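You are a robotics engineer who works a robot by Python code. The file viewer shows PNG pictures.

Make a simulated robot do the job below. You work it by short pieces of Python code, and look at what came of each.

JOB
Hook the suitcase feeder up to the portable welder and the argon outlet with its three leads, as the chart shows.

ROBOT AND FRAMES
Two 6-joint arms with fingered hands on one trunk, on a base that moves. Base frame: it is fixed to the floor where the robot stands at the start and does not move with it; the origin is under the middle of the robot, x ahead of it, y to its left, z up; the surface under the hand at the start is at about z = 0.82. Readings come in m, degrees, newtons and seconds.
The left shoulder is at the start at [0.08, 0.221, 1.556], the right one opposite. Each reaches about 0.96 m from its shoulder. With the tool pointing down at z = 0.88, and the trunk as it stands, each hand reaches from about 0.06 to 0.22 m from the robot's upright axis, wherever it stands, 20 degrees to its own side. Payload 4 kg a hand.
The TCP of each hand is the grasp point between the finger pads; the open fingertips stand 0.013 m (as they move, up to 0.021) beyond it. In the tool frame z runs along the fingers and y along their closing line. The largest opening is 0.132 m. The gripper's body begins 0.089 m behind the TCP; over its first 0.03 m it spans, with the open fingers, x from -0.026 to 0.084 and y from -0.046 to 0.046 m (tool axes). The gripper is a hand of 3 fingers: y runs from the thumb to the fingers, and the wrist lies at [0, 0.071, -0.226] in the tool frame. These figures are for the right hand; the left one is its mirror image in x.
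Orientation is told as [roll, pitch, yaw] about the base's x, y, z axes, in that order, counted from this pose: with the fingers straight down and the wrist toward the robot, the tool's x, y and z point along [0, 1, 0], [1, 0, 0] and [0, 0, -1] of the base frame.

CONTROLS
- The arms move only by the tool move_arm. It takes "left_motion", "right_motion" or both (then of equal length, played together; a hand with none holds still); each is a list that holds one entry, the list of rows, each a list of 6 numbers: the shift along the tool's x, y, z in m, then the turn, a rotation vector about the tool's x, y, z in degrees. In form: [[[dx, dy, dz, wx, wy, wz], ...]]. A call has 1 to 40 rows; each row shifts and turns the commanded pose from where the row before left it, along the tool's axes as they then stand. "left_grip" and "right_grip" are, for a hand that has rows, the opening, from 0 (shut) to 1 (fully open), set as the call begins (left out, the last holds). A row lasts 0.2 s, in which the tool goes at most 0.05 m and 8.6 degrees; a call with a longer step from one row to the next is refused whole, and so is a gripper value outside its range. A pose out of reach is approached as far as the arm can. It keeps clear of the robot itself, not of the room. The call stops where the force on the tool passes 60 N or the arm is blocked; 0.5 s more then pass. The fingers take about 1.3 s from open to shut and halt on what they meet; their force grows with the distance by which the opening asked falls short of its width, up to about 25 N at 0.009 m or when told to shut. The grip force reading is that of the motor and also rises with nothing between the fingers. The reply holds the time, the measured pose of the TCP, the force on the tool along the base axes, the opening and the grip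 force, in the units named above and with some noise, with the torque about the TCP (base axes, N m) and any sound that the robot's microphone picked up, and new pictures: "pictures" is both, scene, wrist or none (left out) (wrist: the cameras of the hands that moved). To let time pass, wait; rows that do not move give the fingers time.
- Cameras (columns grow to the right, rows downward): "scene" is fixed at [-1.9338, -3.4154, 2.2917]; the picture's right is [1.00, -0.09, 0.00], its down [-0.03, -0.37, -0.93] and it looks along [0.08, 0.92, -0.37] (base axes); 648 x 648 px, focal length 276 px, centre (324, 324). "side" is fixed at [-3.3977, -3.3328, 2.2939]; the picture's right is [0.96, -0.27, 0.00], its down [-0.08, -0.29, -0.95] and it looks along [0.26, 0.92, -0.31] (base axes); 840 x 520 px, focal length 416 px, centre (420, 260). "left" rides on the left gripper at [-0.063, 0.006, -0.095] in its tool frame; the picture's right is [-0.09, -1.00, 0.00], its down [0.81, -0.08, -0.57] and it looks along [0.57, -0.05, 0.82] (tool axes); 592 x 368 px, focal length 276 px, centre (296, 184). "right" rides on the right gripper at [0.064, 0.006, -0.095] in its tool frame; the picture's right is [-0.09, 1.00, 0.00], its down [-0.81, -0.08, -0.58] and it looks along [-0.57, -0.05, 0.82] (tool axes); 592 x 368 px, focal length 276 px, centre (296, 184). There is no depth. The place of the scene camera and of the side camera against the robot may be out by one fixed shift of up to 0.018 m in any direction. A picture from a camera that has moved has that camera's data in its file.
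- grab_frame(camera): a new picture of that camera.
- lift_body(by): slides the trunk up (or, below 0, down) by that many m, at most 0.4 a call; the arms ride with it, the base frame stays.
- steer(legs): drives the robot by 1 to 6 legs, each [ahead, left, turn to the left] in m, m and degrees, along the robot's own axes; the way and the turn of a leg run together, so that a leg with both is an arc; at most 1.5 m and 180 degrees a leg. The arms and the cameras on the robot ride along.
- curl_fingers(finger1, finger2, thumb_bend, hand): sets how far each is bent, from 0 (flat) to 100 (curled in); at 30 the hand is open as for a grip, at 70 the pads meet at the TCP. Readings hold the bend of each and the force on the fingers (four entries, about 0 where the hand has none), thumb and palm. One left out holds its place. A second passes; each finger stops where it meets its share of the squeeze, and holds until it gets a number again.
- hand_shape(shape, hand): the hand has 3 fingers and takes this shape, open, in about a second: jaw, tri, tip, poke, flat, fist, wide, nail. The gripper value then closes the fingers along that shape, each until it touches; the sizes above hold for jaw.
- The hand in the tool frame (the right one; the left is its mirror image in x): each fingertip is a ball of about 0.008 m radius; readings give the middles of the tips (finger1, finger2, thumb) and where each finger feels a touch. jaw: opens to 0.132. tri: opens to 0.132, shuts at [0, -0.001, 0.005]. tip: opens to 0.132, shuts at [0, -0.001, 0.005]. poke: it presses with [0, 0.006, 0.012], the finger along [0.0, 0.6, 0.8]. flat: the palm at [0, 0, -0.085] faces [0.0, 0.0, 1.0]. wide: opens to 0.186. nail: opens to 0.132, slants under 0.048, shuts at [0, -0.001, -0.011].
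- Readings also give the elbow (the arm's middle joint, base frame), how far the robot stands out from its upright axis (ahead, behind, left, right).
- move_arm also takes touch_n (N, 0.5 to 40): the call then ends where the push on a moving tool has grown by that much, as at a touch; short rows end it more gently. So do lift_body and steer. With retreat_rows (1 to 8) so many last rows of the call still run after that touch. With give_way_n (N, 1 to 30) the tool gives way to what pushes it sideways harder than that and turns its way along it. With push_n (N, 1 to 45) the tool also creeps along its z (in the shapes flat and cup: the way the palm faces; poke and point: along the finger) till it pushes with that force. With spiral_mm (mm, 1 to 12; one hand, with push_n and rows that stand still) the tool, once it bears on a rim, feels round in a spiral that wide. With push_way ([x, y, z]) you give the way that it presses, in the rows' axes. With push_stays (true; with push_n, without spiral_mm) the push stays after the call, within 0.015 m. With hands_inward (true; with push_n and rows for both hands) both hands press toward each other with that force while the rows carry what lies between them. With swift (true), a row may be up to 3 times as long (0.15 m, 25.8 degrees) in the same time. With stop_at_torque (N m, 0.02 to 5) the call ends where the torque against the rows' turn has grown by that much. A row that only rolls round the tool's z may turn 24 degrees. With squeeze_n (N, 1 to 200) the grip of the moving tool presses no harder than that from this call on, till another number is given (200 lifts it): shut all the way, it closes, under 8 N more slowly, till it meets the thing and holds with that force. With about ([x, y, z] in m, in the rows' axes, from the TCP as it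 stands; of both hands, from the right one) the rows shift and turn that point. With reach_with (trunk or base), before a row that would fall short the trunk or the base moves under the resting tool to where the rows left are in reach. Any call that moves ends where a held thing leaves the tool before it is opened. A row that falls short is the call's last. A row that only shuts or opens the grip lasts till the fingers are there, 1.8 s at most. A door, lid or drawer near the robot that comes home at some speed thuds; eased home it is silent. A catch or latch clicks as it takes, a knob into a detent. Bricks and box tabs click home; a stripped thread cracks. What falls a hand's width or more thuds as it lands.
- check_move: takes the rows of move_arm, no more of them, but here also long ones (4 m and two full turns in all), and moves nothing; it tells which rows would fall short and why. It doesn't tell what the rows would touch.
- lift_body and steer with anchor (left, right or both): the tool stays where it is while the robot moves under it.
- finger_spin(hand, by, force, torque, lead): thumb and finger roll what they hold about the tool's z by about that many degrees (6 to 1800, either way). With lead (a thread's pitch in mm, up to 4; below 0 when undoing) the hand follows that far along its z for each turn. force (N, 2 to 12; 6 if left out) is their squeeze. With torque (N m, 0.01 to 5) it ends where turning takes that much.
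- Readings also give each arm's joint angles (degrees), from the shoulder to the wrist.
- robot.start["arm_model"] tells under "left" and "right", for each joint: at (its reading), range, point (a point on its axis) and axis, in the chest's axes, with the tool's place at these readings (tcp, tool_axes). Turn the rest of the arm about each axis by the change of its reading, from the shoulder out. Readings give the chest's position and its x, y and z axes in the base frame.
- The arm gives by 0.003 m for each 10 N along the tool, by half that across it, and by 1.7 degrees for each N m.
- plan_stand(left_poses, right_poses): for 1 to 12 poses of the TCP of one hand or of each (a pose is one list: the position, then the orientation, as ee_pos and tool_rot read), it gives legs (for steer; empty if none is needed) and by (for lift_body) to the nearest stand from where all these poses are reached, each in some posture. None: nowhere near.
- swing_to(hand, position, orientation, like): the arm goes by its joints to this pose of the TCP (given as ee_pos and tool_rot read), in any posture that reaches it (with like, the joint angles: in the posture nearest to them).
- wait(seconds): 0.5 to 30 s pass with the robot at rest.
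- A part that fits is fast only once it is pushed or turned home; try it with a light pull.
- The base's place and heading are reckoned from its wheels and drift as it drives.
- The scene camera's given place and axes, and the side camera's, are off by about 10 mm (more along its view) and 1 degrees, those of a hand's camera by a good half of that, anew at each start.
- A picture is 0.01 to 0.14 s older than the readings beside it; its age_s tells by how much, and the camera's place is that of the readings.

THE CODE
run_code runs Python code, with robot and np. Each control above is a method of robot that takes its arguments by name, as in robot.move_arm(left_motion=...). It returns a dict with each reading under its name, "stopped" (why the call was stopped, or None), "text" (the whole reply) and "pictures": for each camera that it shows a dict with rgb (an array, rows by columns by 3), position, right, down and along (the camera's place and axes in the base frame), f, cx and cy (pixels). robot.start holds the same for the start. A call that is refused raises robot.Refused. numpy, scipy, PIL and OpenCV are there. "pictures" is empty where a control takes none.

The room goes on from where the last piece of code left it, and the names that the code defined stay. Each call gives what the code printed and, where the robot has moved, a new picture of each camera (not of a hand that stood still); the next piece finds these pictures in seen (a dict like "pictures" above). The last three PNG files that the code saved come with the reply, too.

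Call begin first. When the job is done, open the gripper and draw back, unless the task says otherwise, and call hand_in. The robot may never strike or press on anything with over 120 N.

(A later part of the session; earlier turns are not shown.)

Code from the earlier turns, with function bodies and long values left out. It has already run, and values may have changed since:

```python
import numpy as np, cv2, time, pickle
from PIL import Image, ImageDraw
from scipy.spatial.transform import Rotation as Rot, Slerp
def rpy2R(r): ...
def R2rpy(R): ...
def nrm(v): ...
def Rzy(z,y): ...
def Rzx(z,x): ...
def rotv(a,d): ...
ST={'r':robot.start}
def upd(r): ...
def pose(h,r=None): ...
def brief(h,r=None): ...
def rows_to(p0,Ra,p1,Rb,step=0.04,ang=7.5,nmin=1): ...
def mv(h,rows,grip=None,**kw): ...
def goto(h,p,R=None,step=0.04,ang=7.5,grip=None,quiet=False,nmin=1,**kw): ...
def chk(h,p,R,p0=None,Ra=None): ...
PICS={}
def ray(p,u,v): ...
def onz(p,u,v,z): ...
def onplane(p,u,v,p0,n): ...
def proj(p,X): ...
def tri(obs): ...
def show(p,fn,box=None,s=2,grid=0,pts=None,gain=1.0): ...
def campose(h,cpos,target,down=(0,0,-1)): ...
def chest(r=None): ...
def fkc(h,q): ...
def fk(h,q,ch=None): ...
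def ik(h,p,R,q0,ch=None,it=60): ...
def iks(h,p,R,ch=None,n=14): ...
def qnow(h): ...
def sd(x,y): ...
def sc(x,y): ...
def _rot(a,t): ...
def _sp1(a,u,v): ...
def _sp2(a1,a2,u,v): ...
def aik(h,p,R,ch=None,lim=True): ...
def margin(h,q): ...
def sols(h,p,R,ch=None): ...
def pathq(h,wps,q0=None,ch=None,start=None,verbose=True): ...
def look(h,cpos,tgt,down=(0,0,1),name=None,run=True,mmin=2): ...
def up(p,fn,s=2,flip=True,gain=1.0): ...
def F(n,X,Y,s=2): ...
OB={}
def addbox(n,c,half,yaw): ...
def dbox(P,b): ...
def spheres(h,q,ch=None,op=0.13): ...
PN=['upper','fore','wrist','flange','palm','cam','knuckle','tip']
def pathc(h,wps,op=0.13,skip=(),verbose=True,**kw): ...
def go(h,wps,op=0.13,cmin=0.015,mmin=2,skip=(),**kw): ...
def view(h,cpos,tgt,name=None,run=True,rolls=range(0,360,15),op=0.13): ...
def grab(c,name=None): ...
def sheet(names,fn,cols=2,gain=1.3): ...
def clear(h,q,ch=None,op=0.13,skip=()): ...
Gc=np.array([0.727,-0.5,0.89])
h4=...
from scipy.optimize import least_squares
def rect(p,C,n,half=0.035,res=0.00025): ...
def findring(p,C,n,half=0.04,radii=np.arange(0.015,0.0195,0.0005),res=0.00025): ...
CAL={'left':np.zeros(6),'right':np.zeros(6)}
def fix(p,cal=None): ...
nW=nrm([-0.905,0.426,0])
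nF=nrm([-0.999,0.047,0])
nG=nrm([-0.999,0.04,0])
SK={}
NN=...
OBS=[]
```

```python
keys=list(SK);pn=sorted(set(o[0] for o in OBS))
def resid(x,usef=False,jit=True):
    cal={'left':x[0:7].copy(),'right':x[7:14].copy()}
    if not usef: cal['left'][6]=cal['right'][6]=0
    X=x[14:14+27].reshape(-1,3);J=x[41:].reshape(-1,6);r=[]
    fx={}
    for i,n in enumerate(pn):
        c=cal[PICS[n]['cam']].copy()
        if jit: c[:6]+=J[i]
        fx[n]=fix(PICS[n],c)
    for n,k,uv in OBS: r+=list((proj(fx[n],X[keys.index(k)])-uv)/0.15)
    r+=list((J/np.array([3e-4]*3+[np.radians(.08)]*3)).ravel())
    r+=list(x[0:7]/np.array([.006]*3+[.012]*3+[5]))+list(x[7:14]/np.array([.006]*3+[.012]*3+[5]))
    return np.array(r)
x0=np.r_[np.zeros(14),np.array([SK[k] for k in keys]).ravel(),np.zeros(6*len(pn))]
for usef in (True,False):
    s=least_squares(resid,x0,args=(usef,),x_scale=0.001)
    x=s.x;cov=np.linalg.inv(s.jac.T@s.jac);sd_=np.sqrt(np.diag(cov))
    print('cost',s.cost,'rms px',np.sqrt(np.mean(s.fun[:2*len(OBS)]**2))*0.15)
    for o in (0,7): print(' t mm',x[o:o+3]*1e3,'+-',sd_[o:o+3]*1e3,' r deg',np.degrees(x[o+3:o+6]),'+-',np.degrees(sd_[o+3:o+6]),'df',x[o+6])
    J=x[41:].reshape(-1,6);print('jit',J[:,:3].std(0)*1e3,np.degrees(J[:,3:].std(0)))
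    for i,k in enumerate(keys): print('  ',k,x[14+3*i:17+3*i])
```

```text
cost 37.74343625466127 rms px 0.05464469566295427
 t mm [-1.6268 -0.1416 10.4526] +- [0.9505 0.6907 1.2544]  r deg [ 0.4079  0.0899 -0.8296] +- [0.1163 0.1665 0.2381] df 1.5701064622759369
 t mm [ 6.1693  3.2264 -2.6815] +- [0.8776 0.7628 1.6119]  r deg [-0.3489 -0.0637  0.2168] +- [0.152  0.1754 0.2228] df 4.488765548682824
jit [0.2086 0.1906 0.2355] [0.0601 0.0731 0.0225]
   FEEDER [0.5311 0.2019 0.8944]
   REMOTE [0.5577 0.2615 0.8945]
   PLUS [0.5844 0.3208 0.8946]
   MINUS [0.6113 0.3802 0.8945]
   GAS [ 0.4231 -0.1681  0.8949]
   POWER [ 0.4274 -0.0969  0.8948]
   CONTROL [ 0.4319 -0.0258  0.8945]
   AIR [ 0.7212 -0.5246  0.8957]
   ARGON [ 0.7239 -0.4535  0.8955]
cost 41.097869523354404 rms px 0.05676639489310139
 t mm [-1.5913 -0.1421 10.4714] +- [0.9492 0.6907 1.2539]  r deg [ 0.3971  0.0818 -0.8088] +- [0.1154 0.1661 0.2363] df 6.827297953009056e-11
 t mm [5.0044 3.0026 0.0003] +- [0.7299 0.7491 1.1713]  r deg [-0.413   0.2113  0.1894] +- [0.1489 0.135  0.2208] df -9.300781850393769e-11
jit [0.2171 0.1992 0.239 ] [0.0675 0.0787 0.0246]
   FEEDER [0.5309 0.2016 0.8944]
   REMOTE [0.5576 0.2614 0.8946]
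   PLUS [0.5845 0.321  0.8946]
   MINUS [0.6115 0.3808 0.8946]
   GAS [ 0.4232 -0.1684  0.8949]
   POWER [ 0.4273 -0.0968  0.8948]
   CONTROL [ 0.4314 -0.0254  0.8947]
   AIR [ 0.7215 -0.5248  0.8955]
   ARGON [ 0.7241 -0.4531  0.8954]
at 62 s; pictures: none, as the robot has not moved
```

```python
CAL['left']=x[0:6].copy();CAL['right']=x[7:13].copy()
for i,k in enumerate(keys): SK[k]=x[14+3*i:17+3*i].copy()
for n in PICS: PICS[n]=fix(PICS[n])
def grab(c,name=None):
    r=robot.grab_frame(camera=c)
    p=dict(r['pictures'][c]); p['cam']=c; p=fix(p); p['state']={k:v for k,v in ST['r'].items() if k not in('pictures','text')}
    if name: PICS[name]=p
    return p
def hn(a,b):
    d=SK[a]-SK[b];return nrm([-d[1],d[0],0])
nW=hn('MINUS','FEEDER');nF=hn('CONTROL','GAS');nG=hn('ARGON','AIR');print(nW,nF,nG)
NN={**{k:nW for k in ['FEEDER','REMOTE','PLUS','MINUS']},**{k:nF for k in ['GAS','POWER','CONTROL']},'AIR':nG,'ARGON':nG}
SK0={k:v.copy() for k,v in SK.items()};NN0=dict(NN)
P=PICS['gr4'];print([onz(P,*uv,0.832) for uv in [(448,41),(396,43),(434,77),(386,77)]])
addbox('yel',[0.562,-0.105,0.924],[0.138,0.116,0.104],-3.2)
go('right',[([0.56,-0.45,1.0],rpy2R([0,0,110]))])
p=view('right',[0.53,-0.36,0.99],[0.59,-0.28,0.83],'gp1')
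if p is not None: show(p,'a.png',(176,84,416,284),5,grid=20)
```

```text
[-0.912   0.4101  0.    ] [-0.9984  0.0573  0.    ] [-0.9993  0.0371  0.    ]
[array([ 0.5737, -0.2414,  0.832 ]), array([ 0.5697, -0.3002,  0.832 ]), array([ 0.6199, -0.2423,  0.832 ]), array([ 0.6131, -0.3036,  0.832 ])]
seg 0 end q [  20.   16.    0.   83.  -31.  -74. -128.] margin 40 maxjump 5
margin 40 clear (0.087, 'grn', 'tip')
right t 63.1 pos [0.5606, -0.4515, 1.0011] rot [0.3, 0.3, 109.7] F [0.0, 1.0, 0.3] T [0.02, -0.01, -0.02] open 0.1318 gf 0.1 q [19.6, 16.1, 0.0, 83.9, -31.5, -74.4, -127.7] stopped None
view roll 0 margin 26 clear 0.032 [ 0.5653 -0.3127  0.8916] [  3.0981  -0.3247 148.5022]
seg 0 end q [   6.   10.    0.   74.  -24.  -50. -146.] margin 26 maxjump 3
margin 26 clear (0.032, 'yel', 'flange')
right t 64.9 pos [0.5631, -0.3139, 0.8948] rot [3.2, -0.5, 148.6] F [-0.8, -0.6, -0.1] T [0.0, -0.01, -0.03] open 0.1318 gf 0.0 q [6.2, 8.7, 0.0, 75.8, -23.4, -51.0, -146.7] stopped None
at 65 s; pictures: scene, right, side, a.png
```

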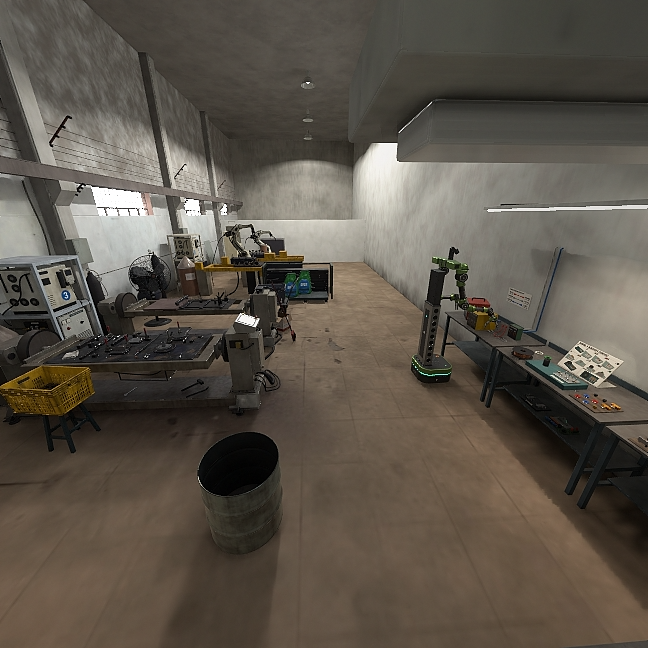

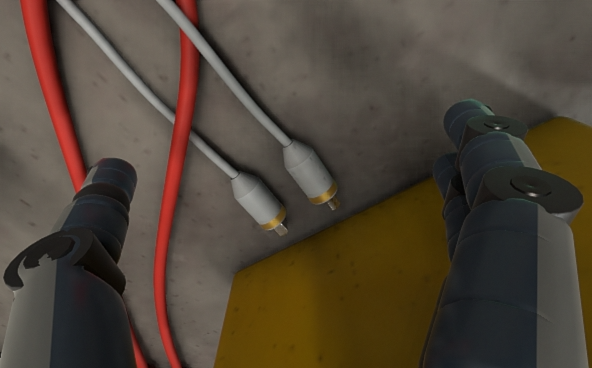

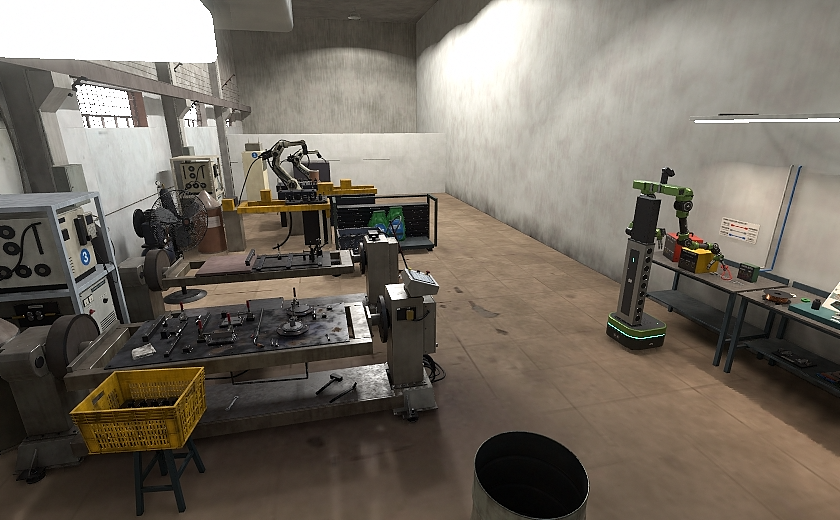

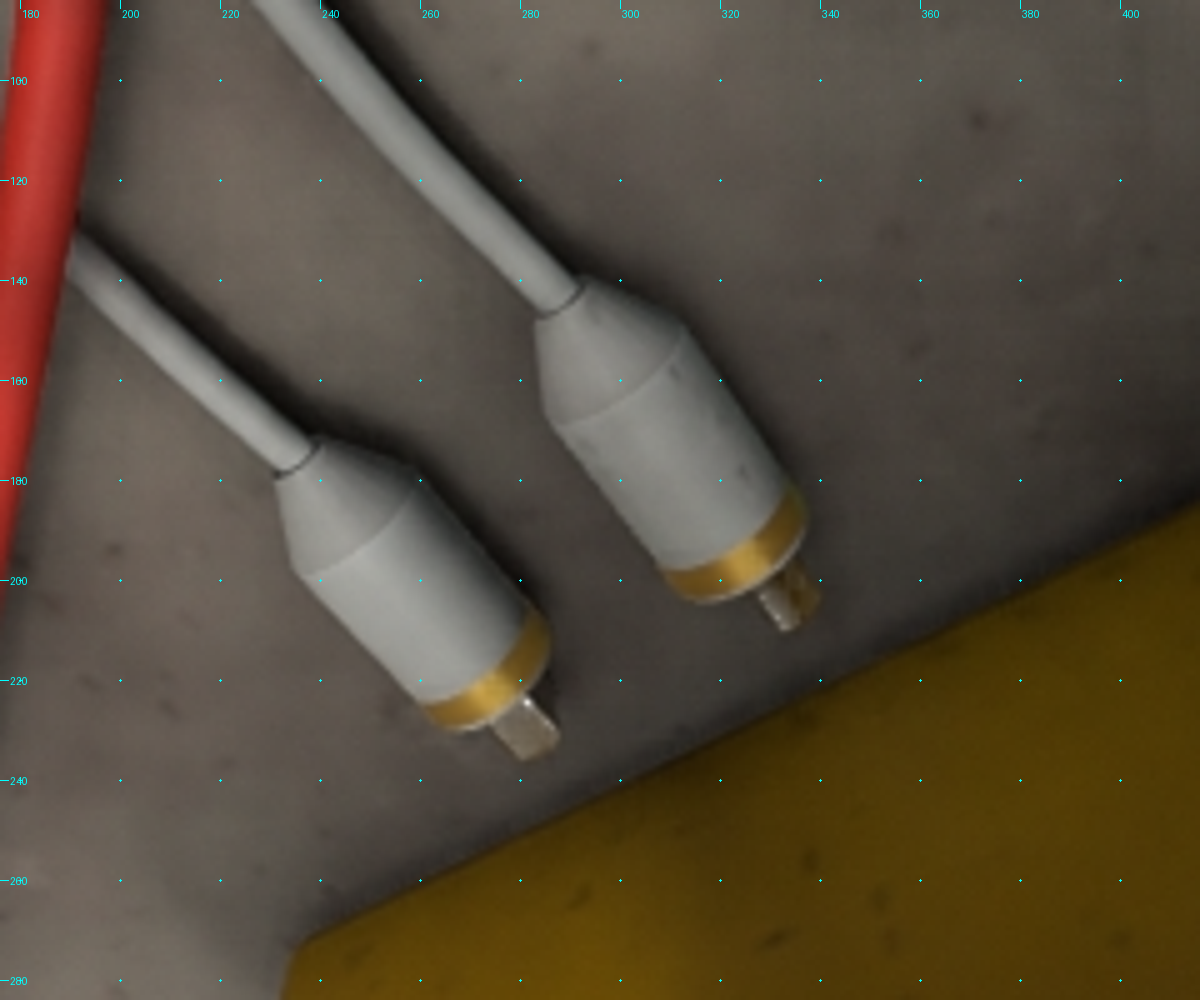

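```python
def crops(items,fn,half=45,s=6,cols=3,gain=1.2,over=None):
    ims=[]
    for n,X in items:
        p=PICS[n];u,v=proj(p,X);u=int(u);v=int(v)
        rgb=(255*(p['rgb']/255.)**(1/gain)).astype(np.uint8)
        im=Image.fromarray(rgb).crop((u-half,v-half,u+half,v+half)).resize((2*half*s,2*half*s),Image.BICUBIC)
        d=ImageDraw.Draw(im)
        for x in range(((u-half)//10+1)*10,u+half,10): d.text(((x-u+half)*s,0),'|%d'%x,fill=(0,255,255))
        for y in range(((v-half)//10+1)*10,v+half,10): d.text((0,(y-v+half)*s-5),'-%d'%y,fill=(0,255,255))
        d.text((2*half*s-60,2*half*s-12),n,fill=(255,255,0))
        if over is not None:
            for L in over:
                q=(proj(p,L)-[u-half,v-half])*s; d.line([tuple(a) for a in q],fill=(255,0,255))
        ims.append(np.array(im))
    while len(ims)%cols: ims.append(np.zeros_like(ims[0]))
    Image.fromarray(np.vstack([np.hstack(ims[i:i+cols]) for i in range(0,len(ims),cols)])).save(fn)
go('right',[([0.50,-0.36,0.93],rpy2R([0,0,135]))])
p=view('right',[0.43,-0.285,0.93],[0.58,-0.29,0.83],'gp2')
X=[0.595,-0.26,0.832]
crops([(n,X) for n in ['gp1','gp2','fr3','front1','gr4','top3'] if n in PICS],'a.png',half=40,s=6)
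```

```text
seg 0 end q [  14.    0.    0.   92.  -23.  -59. -142.] margin 27 maxjump 4
margin 27 clear (0.043, 'yel', 'knuckle')
right t 66.1 pos [0.5002, -0.3596, 0.9301] rot [-0.4, 0.1, 135.1] F [0.2, 0.2, 0.5] T [0.0, -0.04, 0.02] open 0.1318 gf 0.0 q [13.8, -0.5, 0.0, 92.6, -22.7, -58.2, -142.6] stopped None
no view
at 66 s; pictures: scene, right, side, a.png
```

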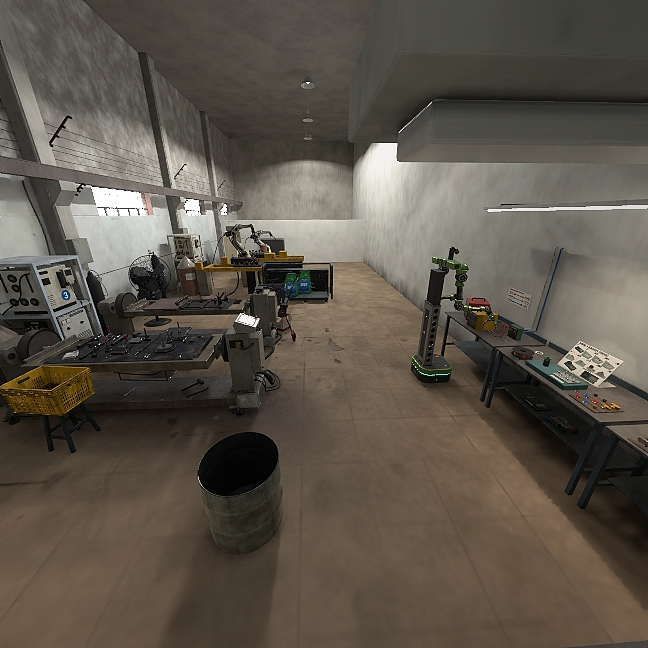

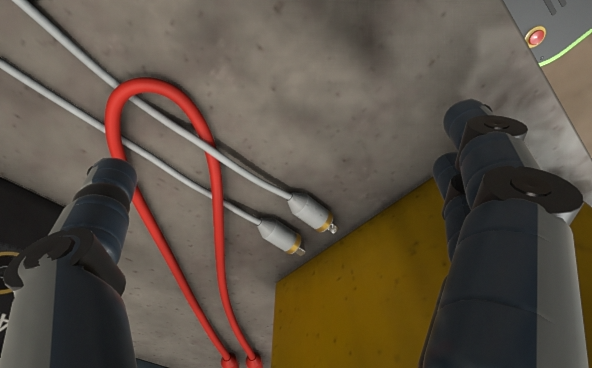

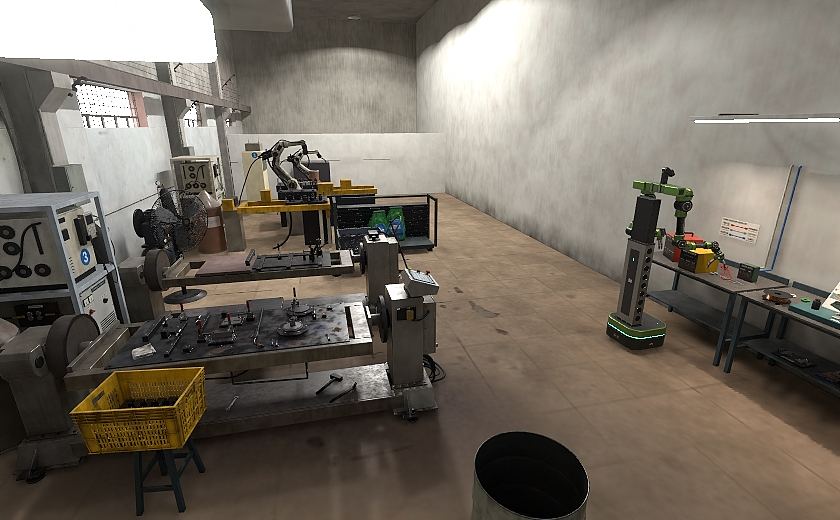

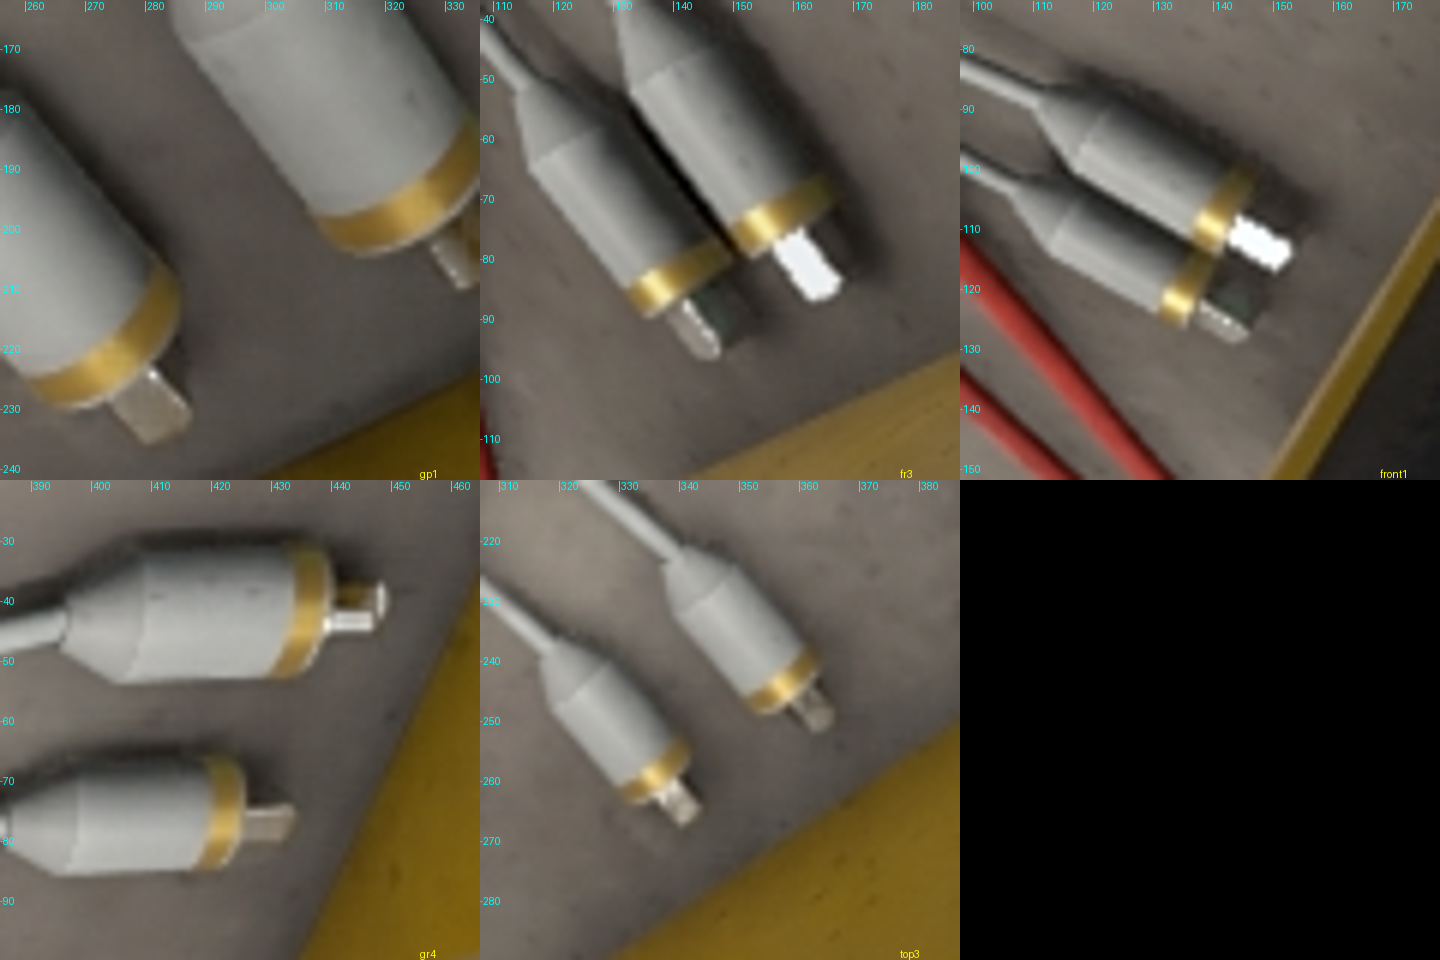

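```python
def ortho(p,fn,x0,x1,y0,y1,z=0.826,res=0.0005,gain=1.2,pts=None):
    xs=np.arange(x1,x0,-res);ys=np.arange(y1,y0,-res)
    X=np.stack(np.broadcast_arrays(xs[:,None],ys[None,:],z),-1)
    uv=(proj(p,X)-0.5).astype(np.float32);uv[((X-p['position'])@p['along'])<0.01]=-100
    im=cv2.remap(p['rgb'],uv[...,0],uv[...,1],cv2.INTER_CUBIC)
    im=Image.fromarray((255*(im/255.)**(1/gain)).astype(np.uint8));d=ImageDraw.Draw(im)
    st=0.05 if x1-x0>0.2 else 0.01
    for x in np.arange(np.ceil(x0/st)*st,x1,st):
        d.text((0,(x1-x)/res-5),'-%.2f'%x,fill=(0,255,255))
        for y in np.arange(np.ceil(y0/st)*st,y1,st):
            a,b=(y1-y)/res,(x1-x)/res;d.line([(a-2,b),(a+2,b)],fill=(0,255,255));d.line([(a,b-2),(a,b+2)],fill=(0,255,255))
    for y in np.arange(np.ceil(y0/st)*st,y1,st): d.text(((y1-y)/res,0),'|%.2f'%y,fill=(0,255,255))
    if pts is not None:
        for q in pts:
            a,b=(y1-q[1])/res,(x1-q[0])/res;d.ellipse([a-3,b-3,a+3,b+3],outline=(255,0,255))
    if fn: im.save(fn)
    return np.array(im)
ortho(PICS['top3'],'a.png',0.36,0.86,-0.7,-0.15)
ims=[rect(PICS[n],SK[k],NN[k],0.02,0.0001)[0] for n,k in [('wl2','FEEDER'),('wl3','FEEDER'),('fr4','CONTROL'),('wl3','PLUS'),('fr2','GAS'),('gr2','ARGON')]]
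im=np.vstack([np.hstack(ims[:3]),np.hstack(ims[3:])]);Image.fromarray((255*(im/255.)**(1/1.5)).astype(np.uint8)).save('b.png')
ortho(PICS['gp1'],'c.png',0.54,0.65,-0.34,-0.22,z=0.832,res=0.00012)
```

```text
at 66 s; pictures: a.png, b.png, c.png
```

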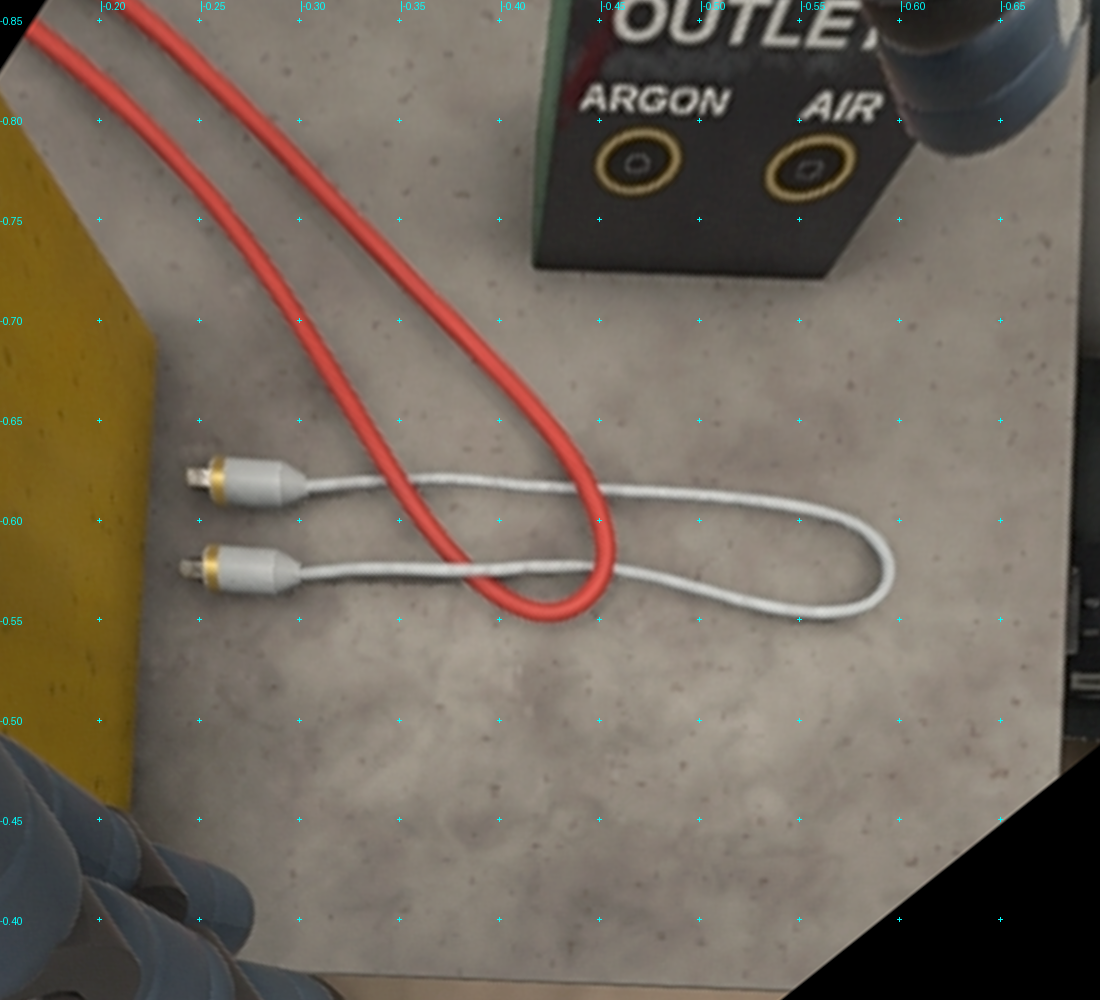

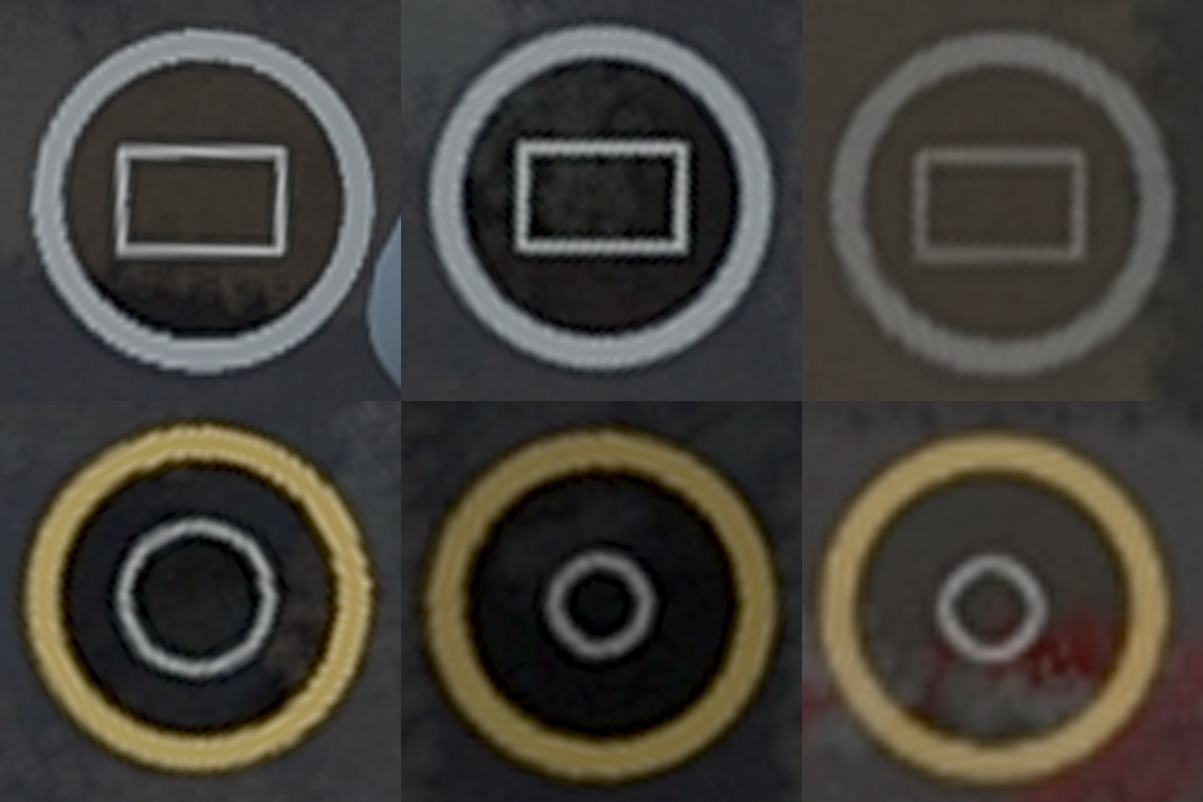

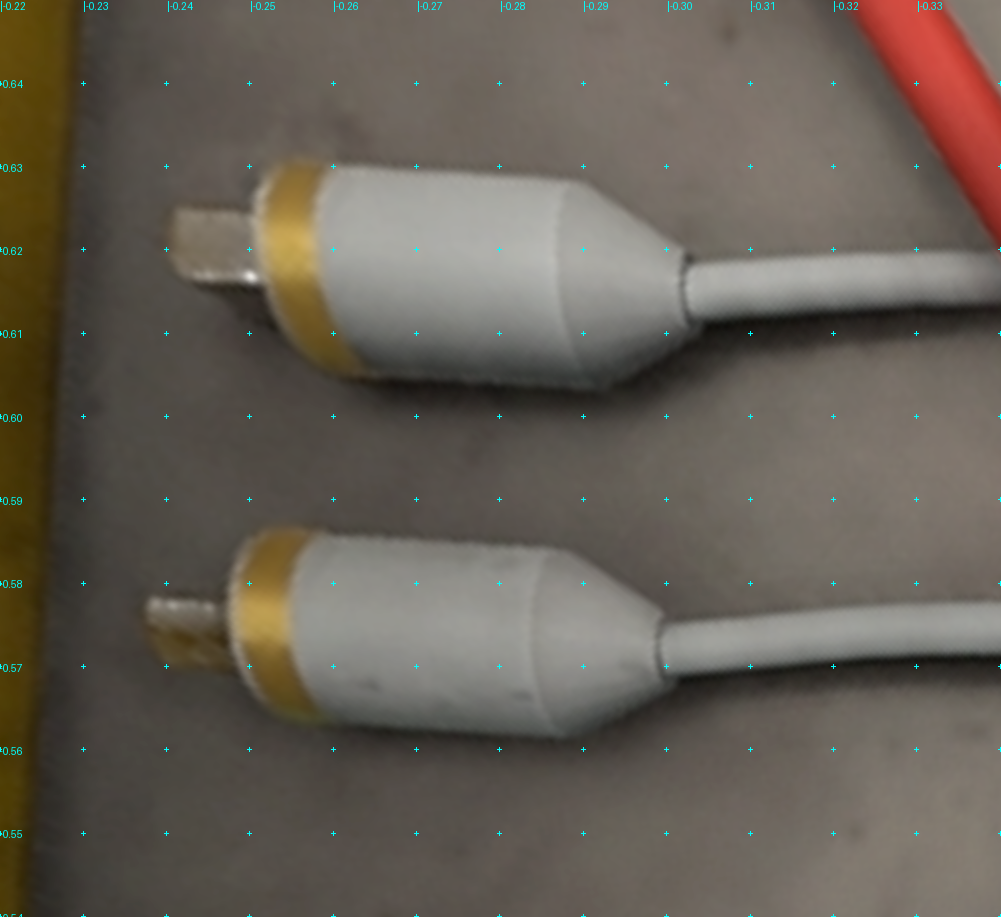

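```python
Z=[0,0,0,0,0,0]
def grip(h,w,n=1,**kw):
    return mv(h,[Z]*n,grip=min(1,max(0,w/0.132)),**kw)
def fing(h):
    r=ST['r'];print(h,r[h+'_shape'],'open',r[h+'_opening'],'bend',r[h+'_bend'],'tips',r[h+'_fingertips'],'ff',r[h+'_finger forces'],'gf',r[h+'_grasp_force'])
    for k in r:
        if k.startswith(h) and 'touch' in k: print('   ',k,r[k])
for sh in ('tri','tip','jaw'):
    upd(robot.hand_shape(shape=sh,hand='right'))
    grip('right',0.04);fing('right')
    grip('right',0.022);fing('right');grab('right','sh_'+sh)
sheet(['sh_tri','sh_tip','sh_jaw'],'a.png')
UP=np.array([0,0,1.])
def graspR(h,a,tilt=15,roll=0):
    a=nrm(a);u=nrm(UP-a*(a@UP));u=rotv(a,roll)@u
    z=-u*np.cos(np.radians(tilt))+a*np.sin(np.radians(tilt))
    return Rzx(z,-a if h=='right' else a)
def chest_at(bx,by,hd=0,z=1.556): return np.array([bx+0.004,by+0.002,z]),rotv(UP,hd)
aA=nrm([0.055,1,0]);cA=np.array([0.573,-0.277,0.833])
for b in [(0,0,0),(0,-0.15,0),(0,-0.3,0),(0.1,-0.3,0),(0,-0.3,20),(0.1,-0.15,20)]:
    ch=chest_at(*b);R=graspR('right',aA)
    print(b,[(np.round(q).astype(int).tolist(),clear('right',q,ch,0.035,skip=(7,))) for q in aik('right',cA,R,ch)])
```

```text
right tri open 0.0394 bend [58.0, 58.0, 58.0] tips [[0.0119, 0.028, 0.0049], [-0.0116, 0.028, 0.0053], [-0.0002, -0.0272, 0.0044]] ff [0.1, 0.0, 0.0, 0.0, 0.1, 0.1] gf 0.1
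right tri open 0.0223 bend [64.0, 64.0, 63.0] tips [[0.0125, 0.0196, 0.0054], [-0.0113, 0.0189, 0.0049], [-0.0004, -0.0198, 0.0037]] ff [0.0, 0.0, 0.1, 0.0, 0.0, 0.0] gf 0.1
right tip open 0.0389 bend [58.0, 58.0, 59.0] tips [[0.0121, 0.027, 0.0055], [-0.0122, 0.0265, 0.0043], [-0.0001, -0.0286, 0.0042]] ff [0.0, 0.0, 0.1, 0.0, 0.0, 0.1] gf 0.1
right tip open 0.0227 bend [63.0, 63.0, 63.0] tips [[0.0122, 0.0193, 0.0047], [-0.0122, 0.0189, 0.0052], [-0.0002, -0.0202, 0.0044]] ff [0.1, 0.1, 0.0, 0.0, 0.1, 0.0] gf 0.1
right jaw open 0.0383 bend [59.0, 59.0, 58.0] tips [[0.0121, 0.0262, 0.005], [-0.0114, 0.0256, 0.0047], [0.0, -0.028, 0.0043]] ff [0.1, 0.0, 0.0, 0.0, 0.0, 0.0] gf 0.1
right jaw open 0.023 bend [64.0, 64.0, 63.0] tips [[0.0119, 0.0181, 0.0055], [-0.0118, 0.0174, 0.0046], [0.0, -0.0187, 0.0042]] ff [0.0, 0.0, 0.0, 0.0, 0.1, 0.1] gf 0.1
(0, 0, 0) [([15, 13, 0, 57, 33, -37, 153], (0.036, 'table', 'knuckle')), ([15, 13, 0, 57, -147, 37, -27], (0.036, 'table', 'knuckle'))]
(0, -0.15, 0) []
(0, -0.3, 0) [([-24, 19, 0, 49, -15, -27, -136], (0.036, 'table', 'knuckle')), ([-24, 19, 0, 49, 165, 27, 44], (0.036, 'table', 'knuckle'))]
(0.1, -0.3, 0) [([-31, 2, 0, 71, -20, -34, -128], (0.036, 'table', 'knuckle')), ([-31, 2, 0, 71, 160, 34, 52], (0.036, 'table', 'knuckle'))]
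(0, -0.3, 20) [([-3, 4, 0, 70, -12, -32, -141], (0.036, 'table', 'knuckle'))]
(0.1, -0.15, 20) [([20, -16, 0, 89, -162, 33, -3], (0.036, 'table', 'knuckle'))]
at 79 s; pictures: scene, right, side, a.png
```

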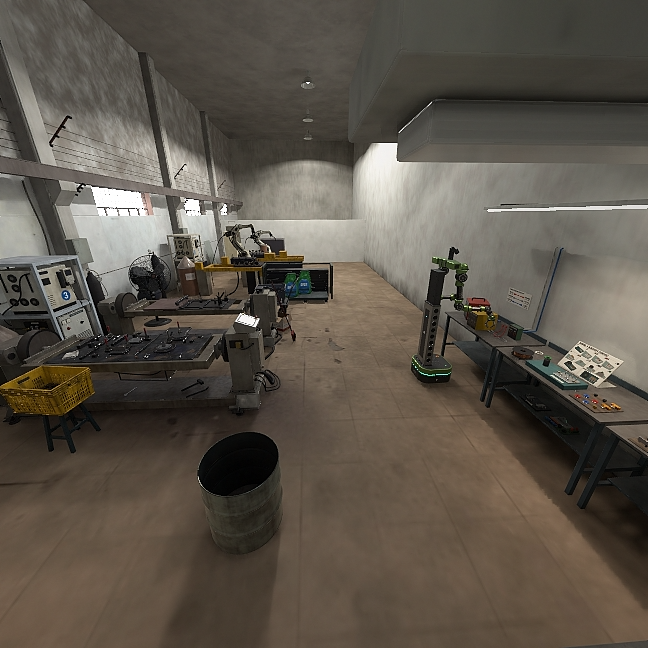

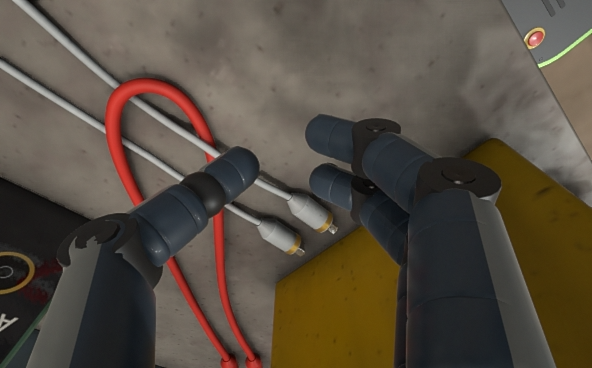

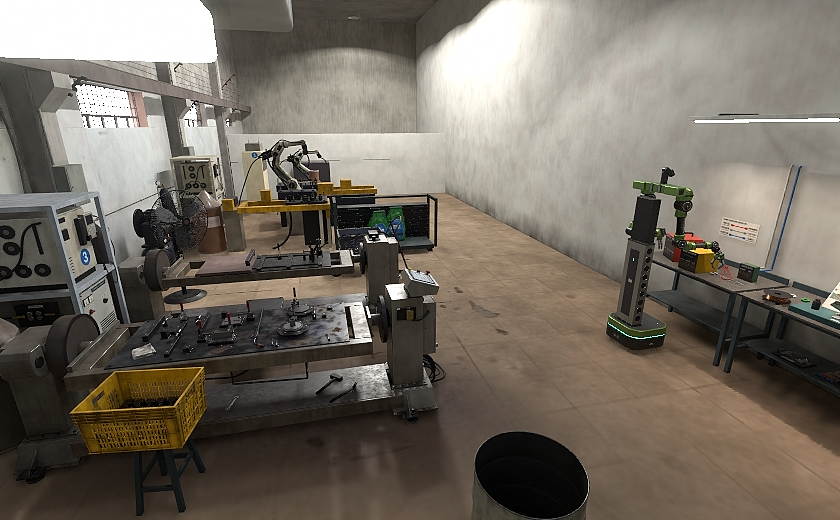

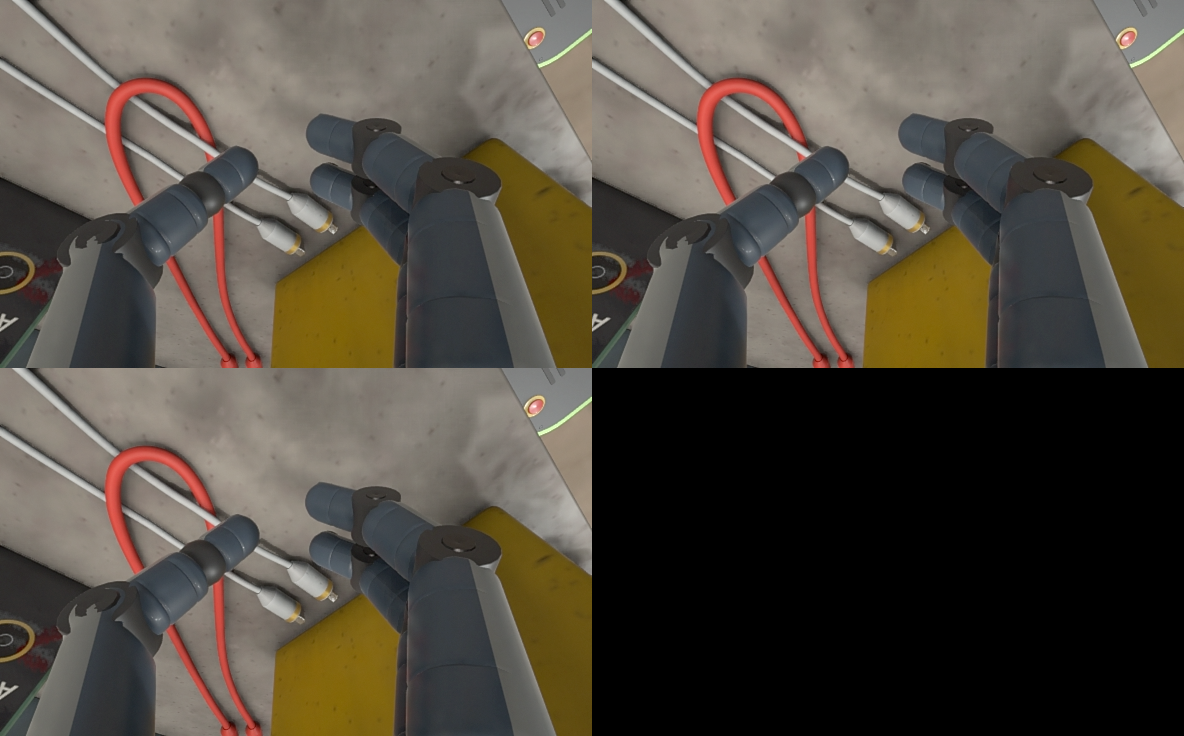

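```python
p=PICS['sh_jaw'];pp,R=pose('right',p['state'])
for n,uv,x_ in [('th tip',(240,165),0),('th j1',(203,193),0),('th j2',(115,255),0),('th low',(90,360),0),('f tip',(325,134),.012),('f j1',(372,146),.012),('f j2',(445,205),.012),('f low',(485,360),.012)]:
    X=onplane(p,*uv,pp+R[:,0]*x_,R[:,0]);print(n,R.T@(X-pp))
go('left',[([0.40,0.45,1.05],rpy2R([0,0,-90])),([0.30,0.60,1.05],rpy2R([0,0,-55])),([0.08,0.66,1.05],rpy2R([0,0,-25]))])
go('right',[([0.45,-0.40,1.02],rpy2R([0,0,130]))])
```

```text
th tip [ 0.     -0.0201  0.0091]
th j1 [-0.     -0.0317 -0.01  ]
th j2 [-0.     -0.0514 -0.0391]
th low [-0.     -0.0406 -0.0691]
f tip [0.012  0.018  0.0078]
f j1 [ 0.012   0.034  -0.0056]
f j2 [ 0.012   0.045  -0.0407]
f low [ 0.012   0.0352 -0.0772]
seg 0 end q [  26.   -2.    0.  114.  -35.  -92. -124.] margin 23 maxjump 5
seg 1 end q [  51.    7.    0.  104.  -39.  -96. -115.] margin 19 maxjump 5
seg 2 end q [  81.    7.    0.  104.  -39.  -96. -115.] margin 18 maxjump 5
margin 18 clear (0.059, 'column', 'upper')
left t 81.3 pos [0.4019, 0.4508, 1.0526] rot [0.1, -0.3, -90.0] F [-0.9, 0.0, 1.6] T [-0.02, 0.02, 0.04] open 0.1316 gf 0.1 q [26.7, -1.7, 0.0, 114.9, -34.8, -92.1, -124.5] stopped None
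left t 83.0 pos [0.2973, 0.5998, 1.05] rot [0.5, 0.3, -54.8] F [0.4, 0.2, 0.0] T [-0.01, 0.02, 0.0] open 0.1316 gf 0.0 q [51.4, 6.0, 0.0, 105.1, -38.6, -95.8, -115.4] stopped None
left t 85.3 pos [0.0811, 0.6579, 1.0477] rot [-0.3, 0.0, -25.1] F [0.1, 0.0, -0.7] T [-0.01, -0.01, -0.01] open 0.1316 gf 0.0 q [80.8, 6.4, 0.0, 104.2, -38.6, -96.2, -115.3] stopped None
seg 0 end q [  21.   -4.    0.  111.  -19.  -72. -151.] margin 21 maxjump 4
margin 21 clear (0.08, 'yel', 'knuckle')
right t 87.5 pos [0.4497, -0.4002, 1.0205] rot [0.0, -0.1, 129.9] F [1.1, -0.1, 0.0] T [0.02, 0.0, 0.01] open 0.0226 gf 0.1 q [21.4, -4.4, 0.0, 112.0, -18.9, -72.2, -151.3] stopped None
at 87 s; pictures: scene, right, left, side
```

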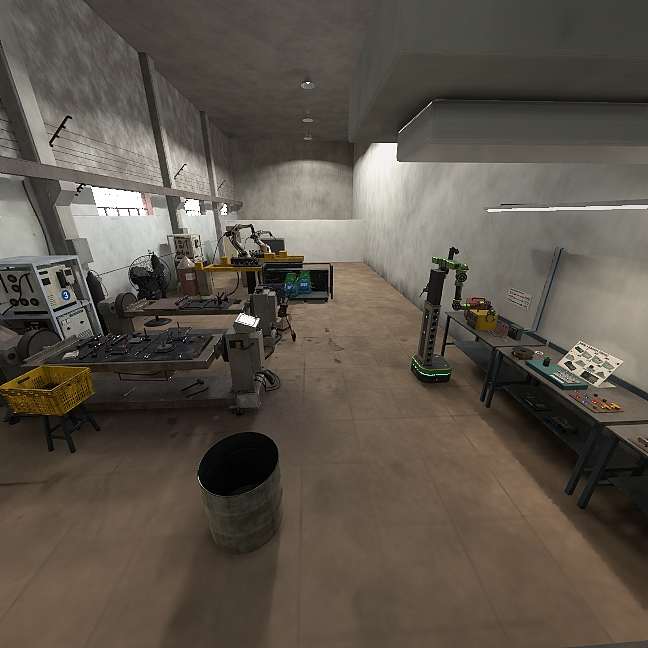

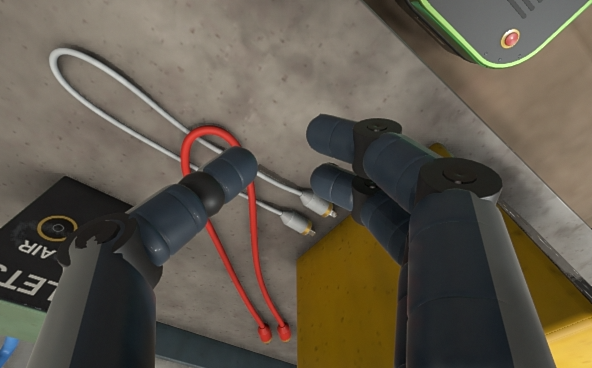

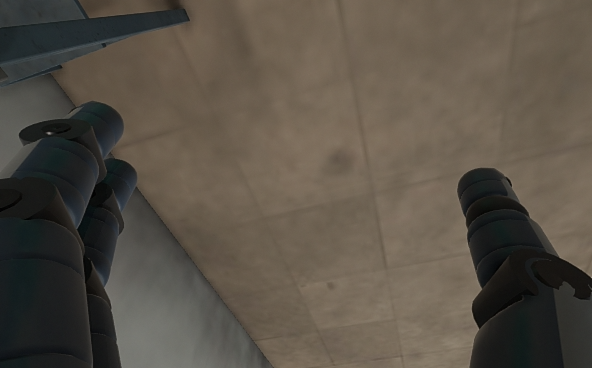

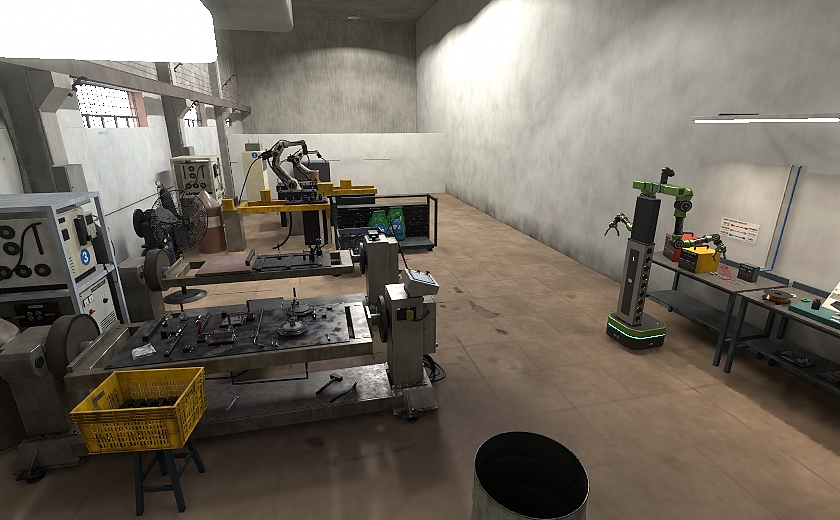

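```python
def spheres(h,q,ch=None,op=0.13):
    p,R,pts=fk(h,q,ch);S=[];sx=1 if h=='right' else -1
    for t in np.linspace(0,1,6): S.append((*(pts[1]+(pts[3]-pts[1])*t),0.065,0))
    for t in np.linspace(0,1,7): S.append((*(pts[3]+(pts[5]-pts[3])*t),0.055,1))
    S.append((*pts[5],0.065,2))
    for l,r,k in [((0,0.045,-0.19),0.05,3),((0,0.015,-0.15),0.045,3),((0,0.02,-0.11),0.028,4),((0,-0.02,-0.11),0.028,4),((0.064,0.02,-0.105),0.025,5),((0.064,-0.02,-0.105),0.025,5)]:
        S.append((*(p+R@(np.array(l)*[sx,1,1])),r,k))
    w=op/2+0.008
    for x,s in ((0.012,1),(-0.012,1),(0,-1)):
        S.append((*(p+R@np.array([x,s*w,0.005])),0.008,7))
        S.append((*(p+R@np.array([x,s*(0.045+0.3*w),-0.04])),0.013,6))
    return np.array(S)
OB0={k:tuple(np.copy(a) for a in v) for k,v in OB.items()}
WT=[np.zeros(3)]
def w2b(X,t=None):
    t=WT[0] if t is None else t
    return rotv(UP,np.degrees(t[2]))@(np.array(X,float)-[0.6,-0.1,0])+[0.6+t[0],-0.1+t[1],0]
def setw(t):
    WT[0]=np.array(t);Rz=rotv(UP,np.degrees(t[2]))
    for k in SK0: SK[k]=w2b(SK0[k]);NN[k]=Rz@NN0[k]
    for k,(c,hf,R) in OB0.items(): OB[k]=(w2b(c),hf,Rz@R)
def reloc(items,apply=True,half=0.04):
    obs=[]
    for n,ks in items:
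        for k in ks:
            uv,r,s,X=findring(PICS[n],SK[k],NN[k],half=half);obs.append((n,k,uv));print(n,k,'r',round(r,4),'s',int(s),'off mm',np.round((X-SK[k])*1e3,1))
    t0=WT[0].copy()
    f=lambda t: np.r_[np.concatenate([(proj(PICS[n],w2b(SK0[k],t))-uv)/0.4 for n,k,uv in obs]),(t-t0)/[0.02,0.02,0.01]]
    s=least_squares(f,t0,x_scale=0.001);print('world shift mm',s.x[:2]*1e3,'deg',np.degrees(s.x[2]),'res px',np.round(s.fun[:-3]*0.4,1))
    if apply: setw(s.x)
r=upd(robot.steer(legs=[[0.08,-0.3,0]]));print(r['robot x, y, heading'],r['stopped']);brief('right')
grip('right',0.132)
go('right',[([0.56,-0.52,1.0],rpy2R([-12,0,100]))])
grab('right','rl1');reloc([('rl1',['AIR','ARGON'])])
```

```text
[0.0769, -0.2976, 0.2] None
right t 90.1 pos [0.5321, -0.6943, 1.019] rot [0.1, -0.2, 130.3] F [0.2, -0.3, -0.3] T [-0.01, 0.03, -0.01] open 0.0226 gf 0.0 q [21.4, -4.4, 0.0, 112.0, -18.9, -72.2, -151.3] stopped None
seg 0 end q [ -9.  -5.   0. 108. -40. -91. -91.] margin 24 maxjump 8
margin 24 clear (0.102, 'column', 'upper')
right t 93.1 pos [0.5589, -0.5198, 1.001] rot [-12.2, 0.1, 100.0] F [0.5, -0.2, -0.3] T [0.0, -0.01, -0.01] open 0.1313 gf 0.0 q [-9.4, -5.7, 0.0, 109.2, -40.1, -90.9, -91.0] stopped None
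rl1 AIR r 0.0155 s 4330 off mm [ 0.1  3.7 -1.2]
rl1 ARGON r 0.0155 s 4149 off mm [ 0.1  4.  -1.2]
world shift mm [-1.3798  3.6239] deg -0.010389240721065033 res px [-0.1 -0.   0.1  0. ]
at 93 s; pictures: scene, right, left, side
```

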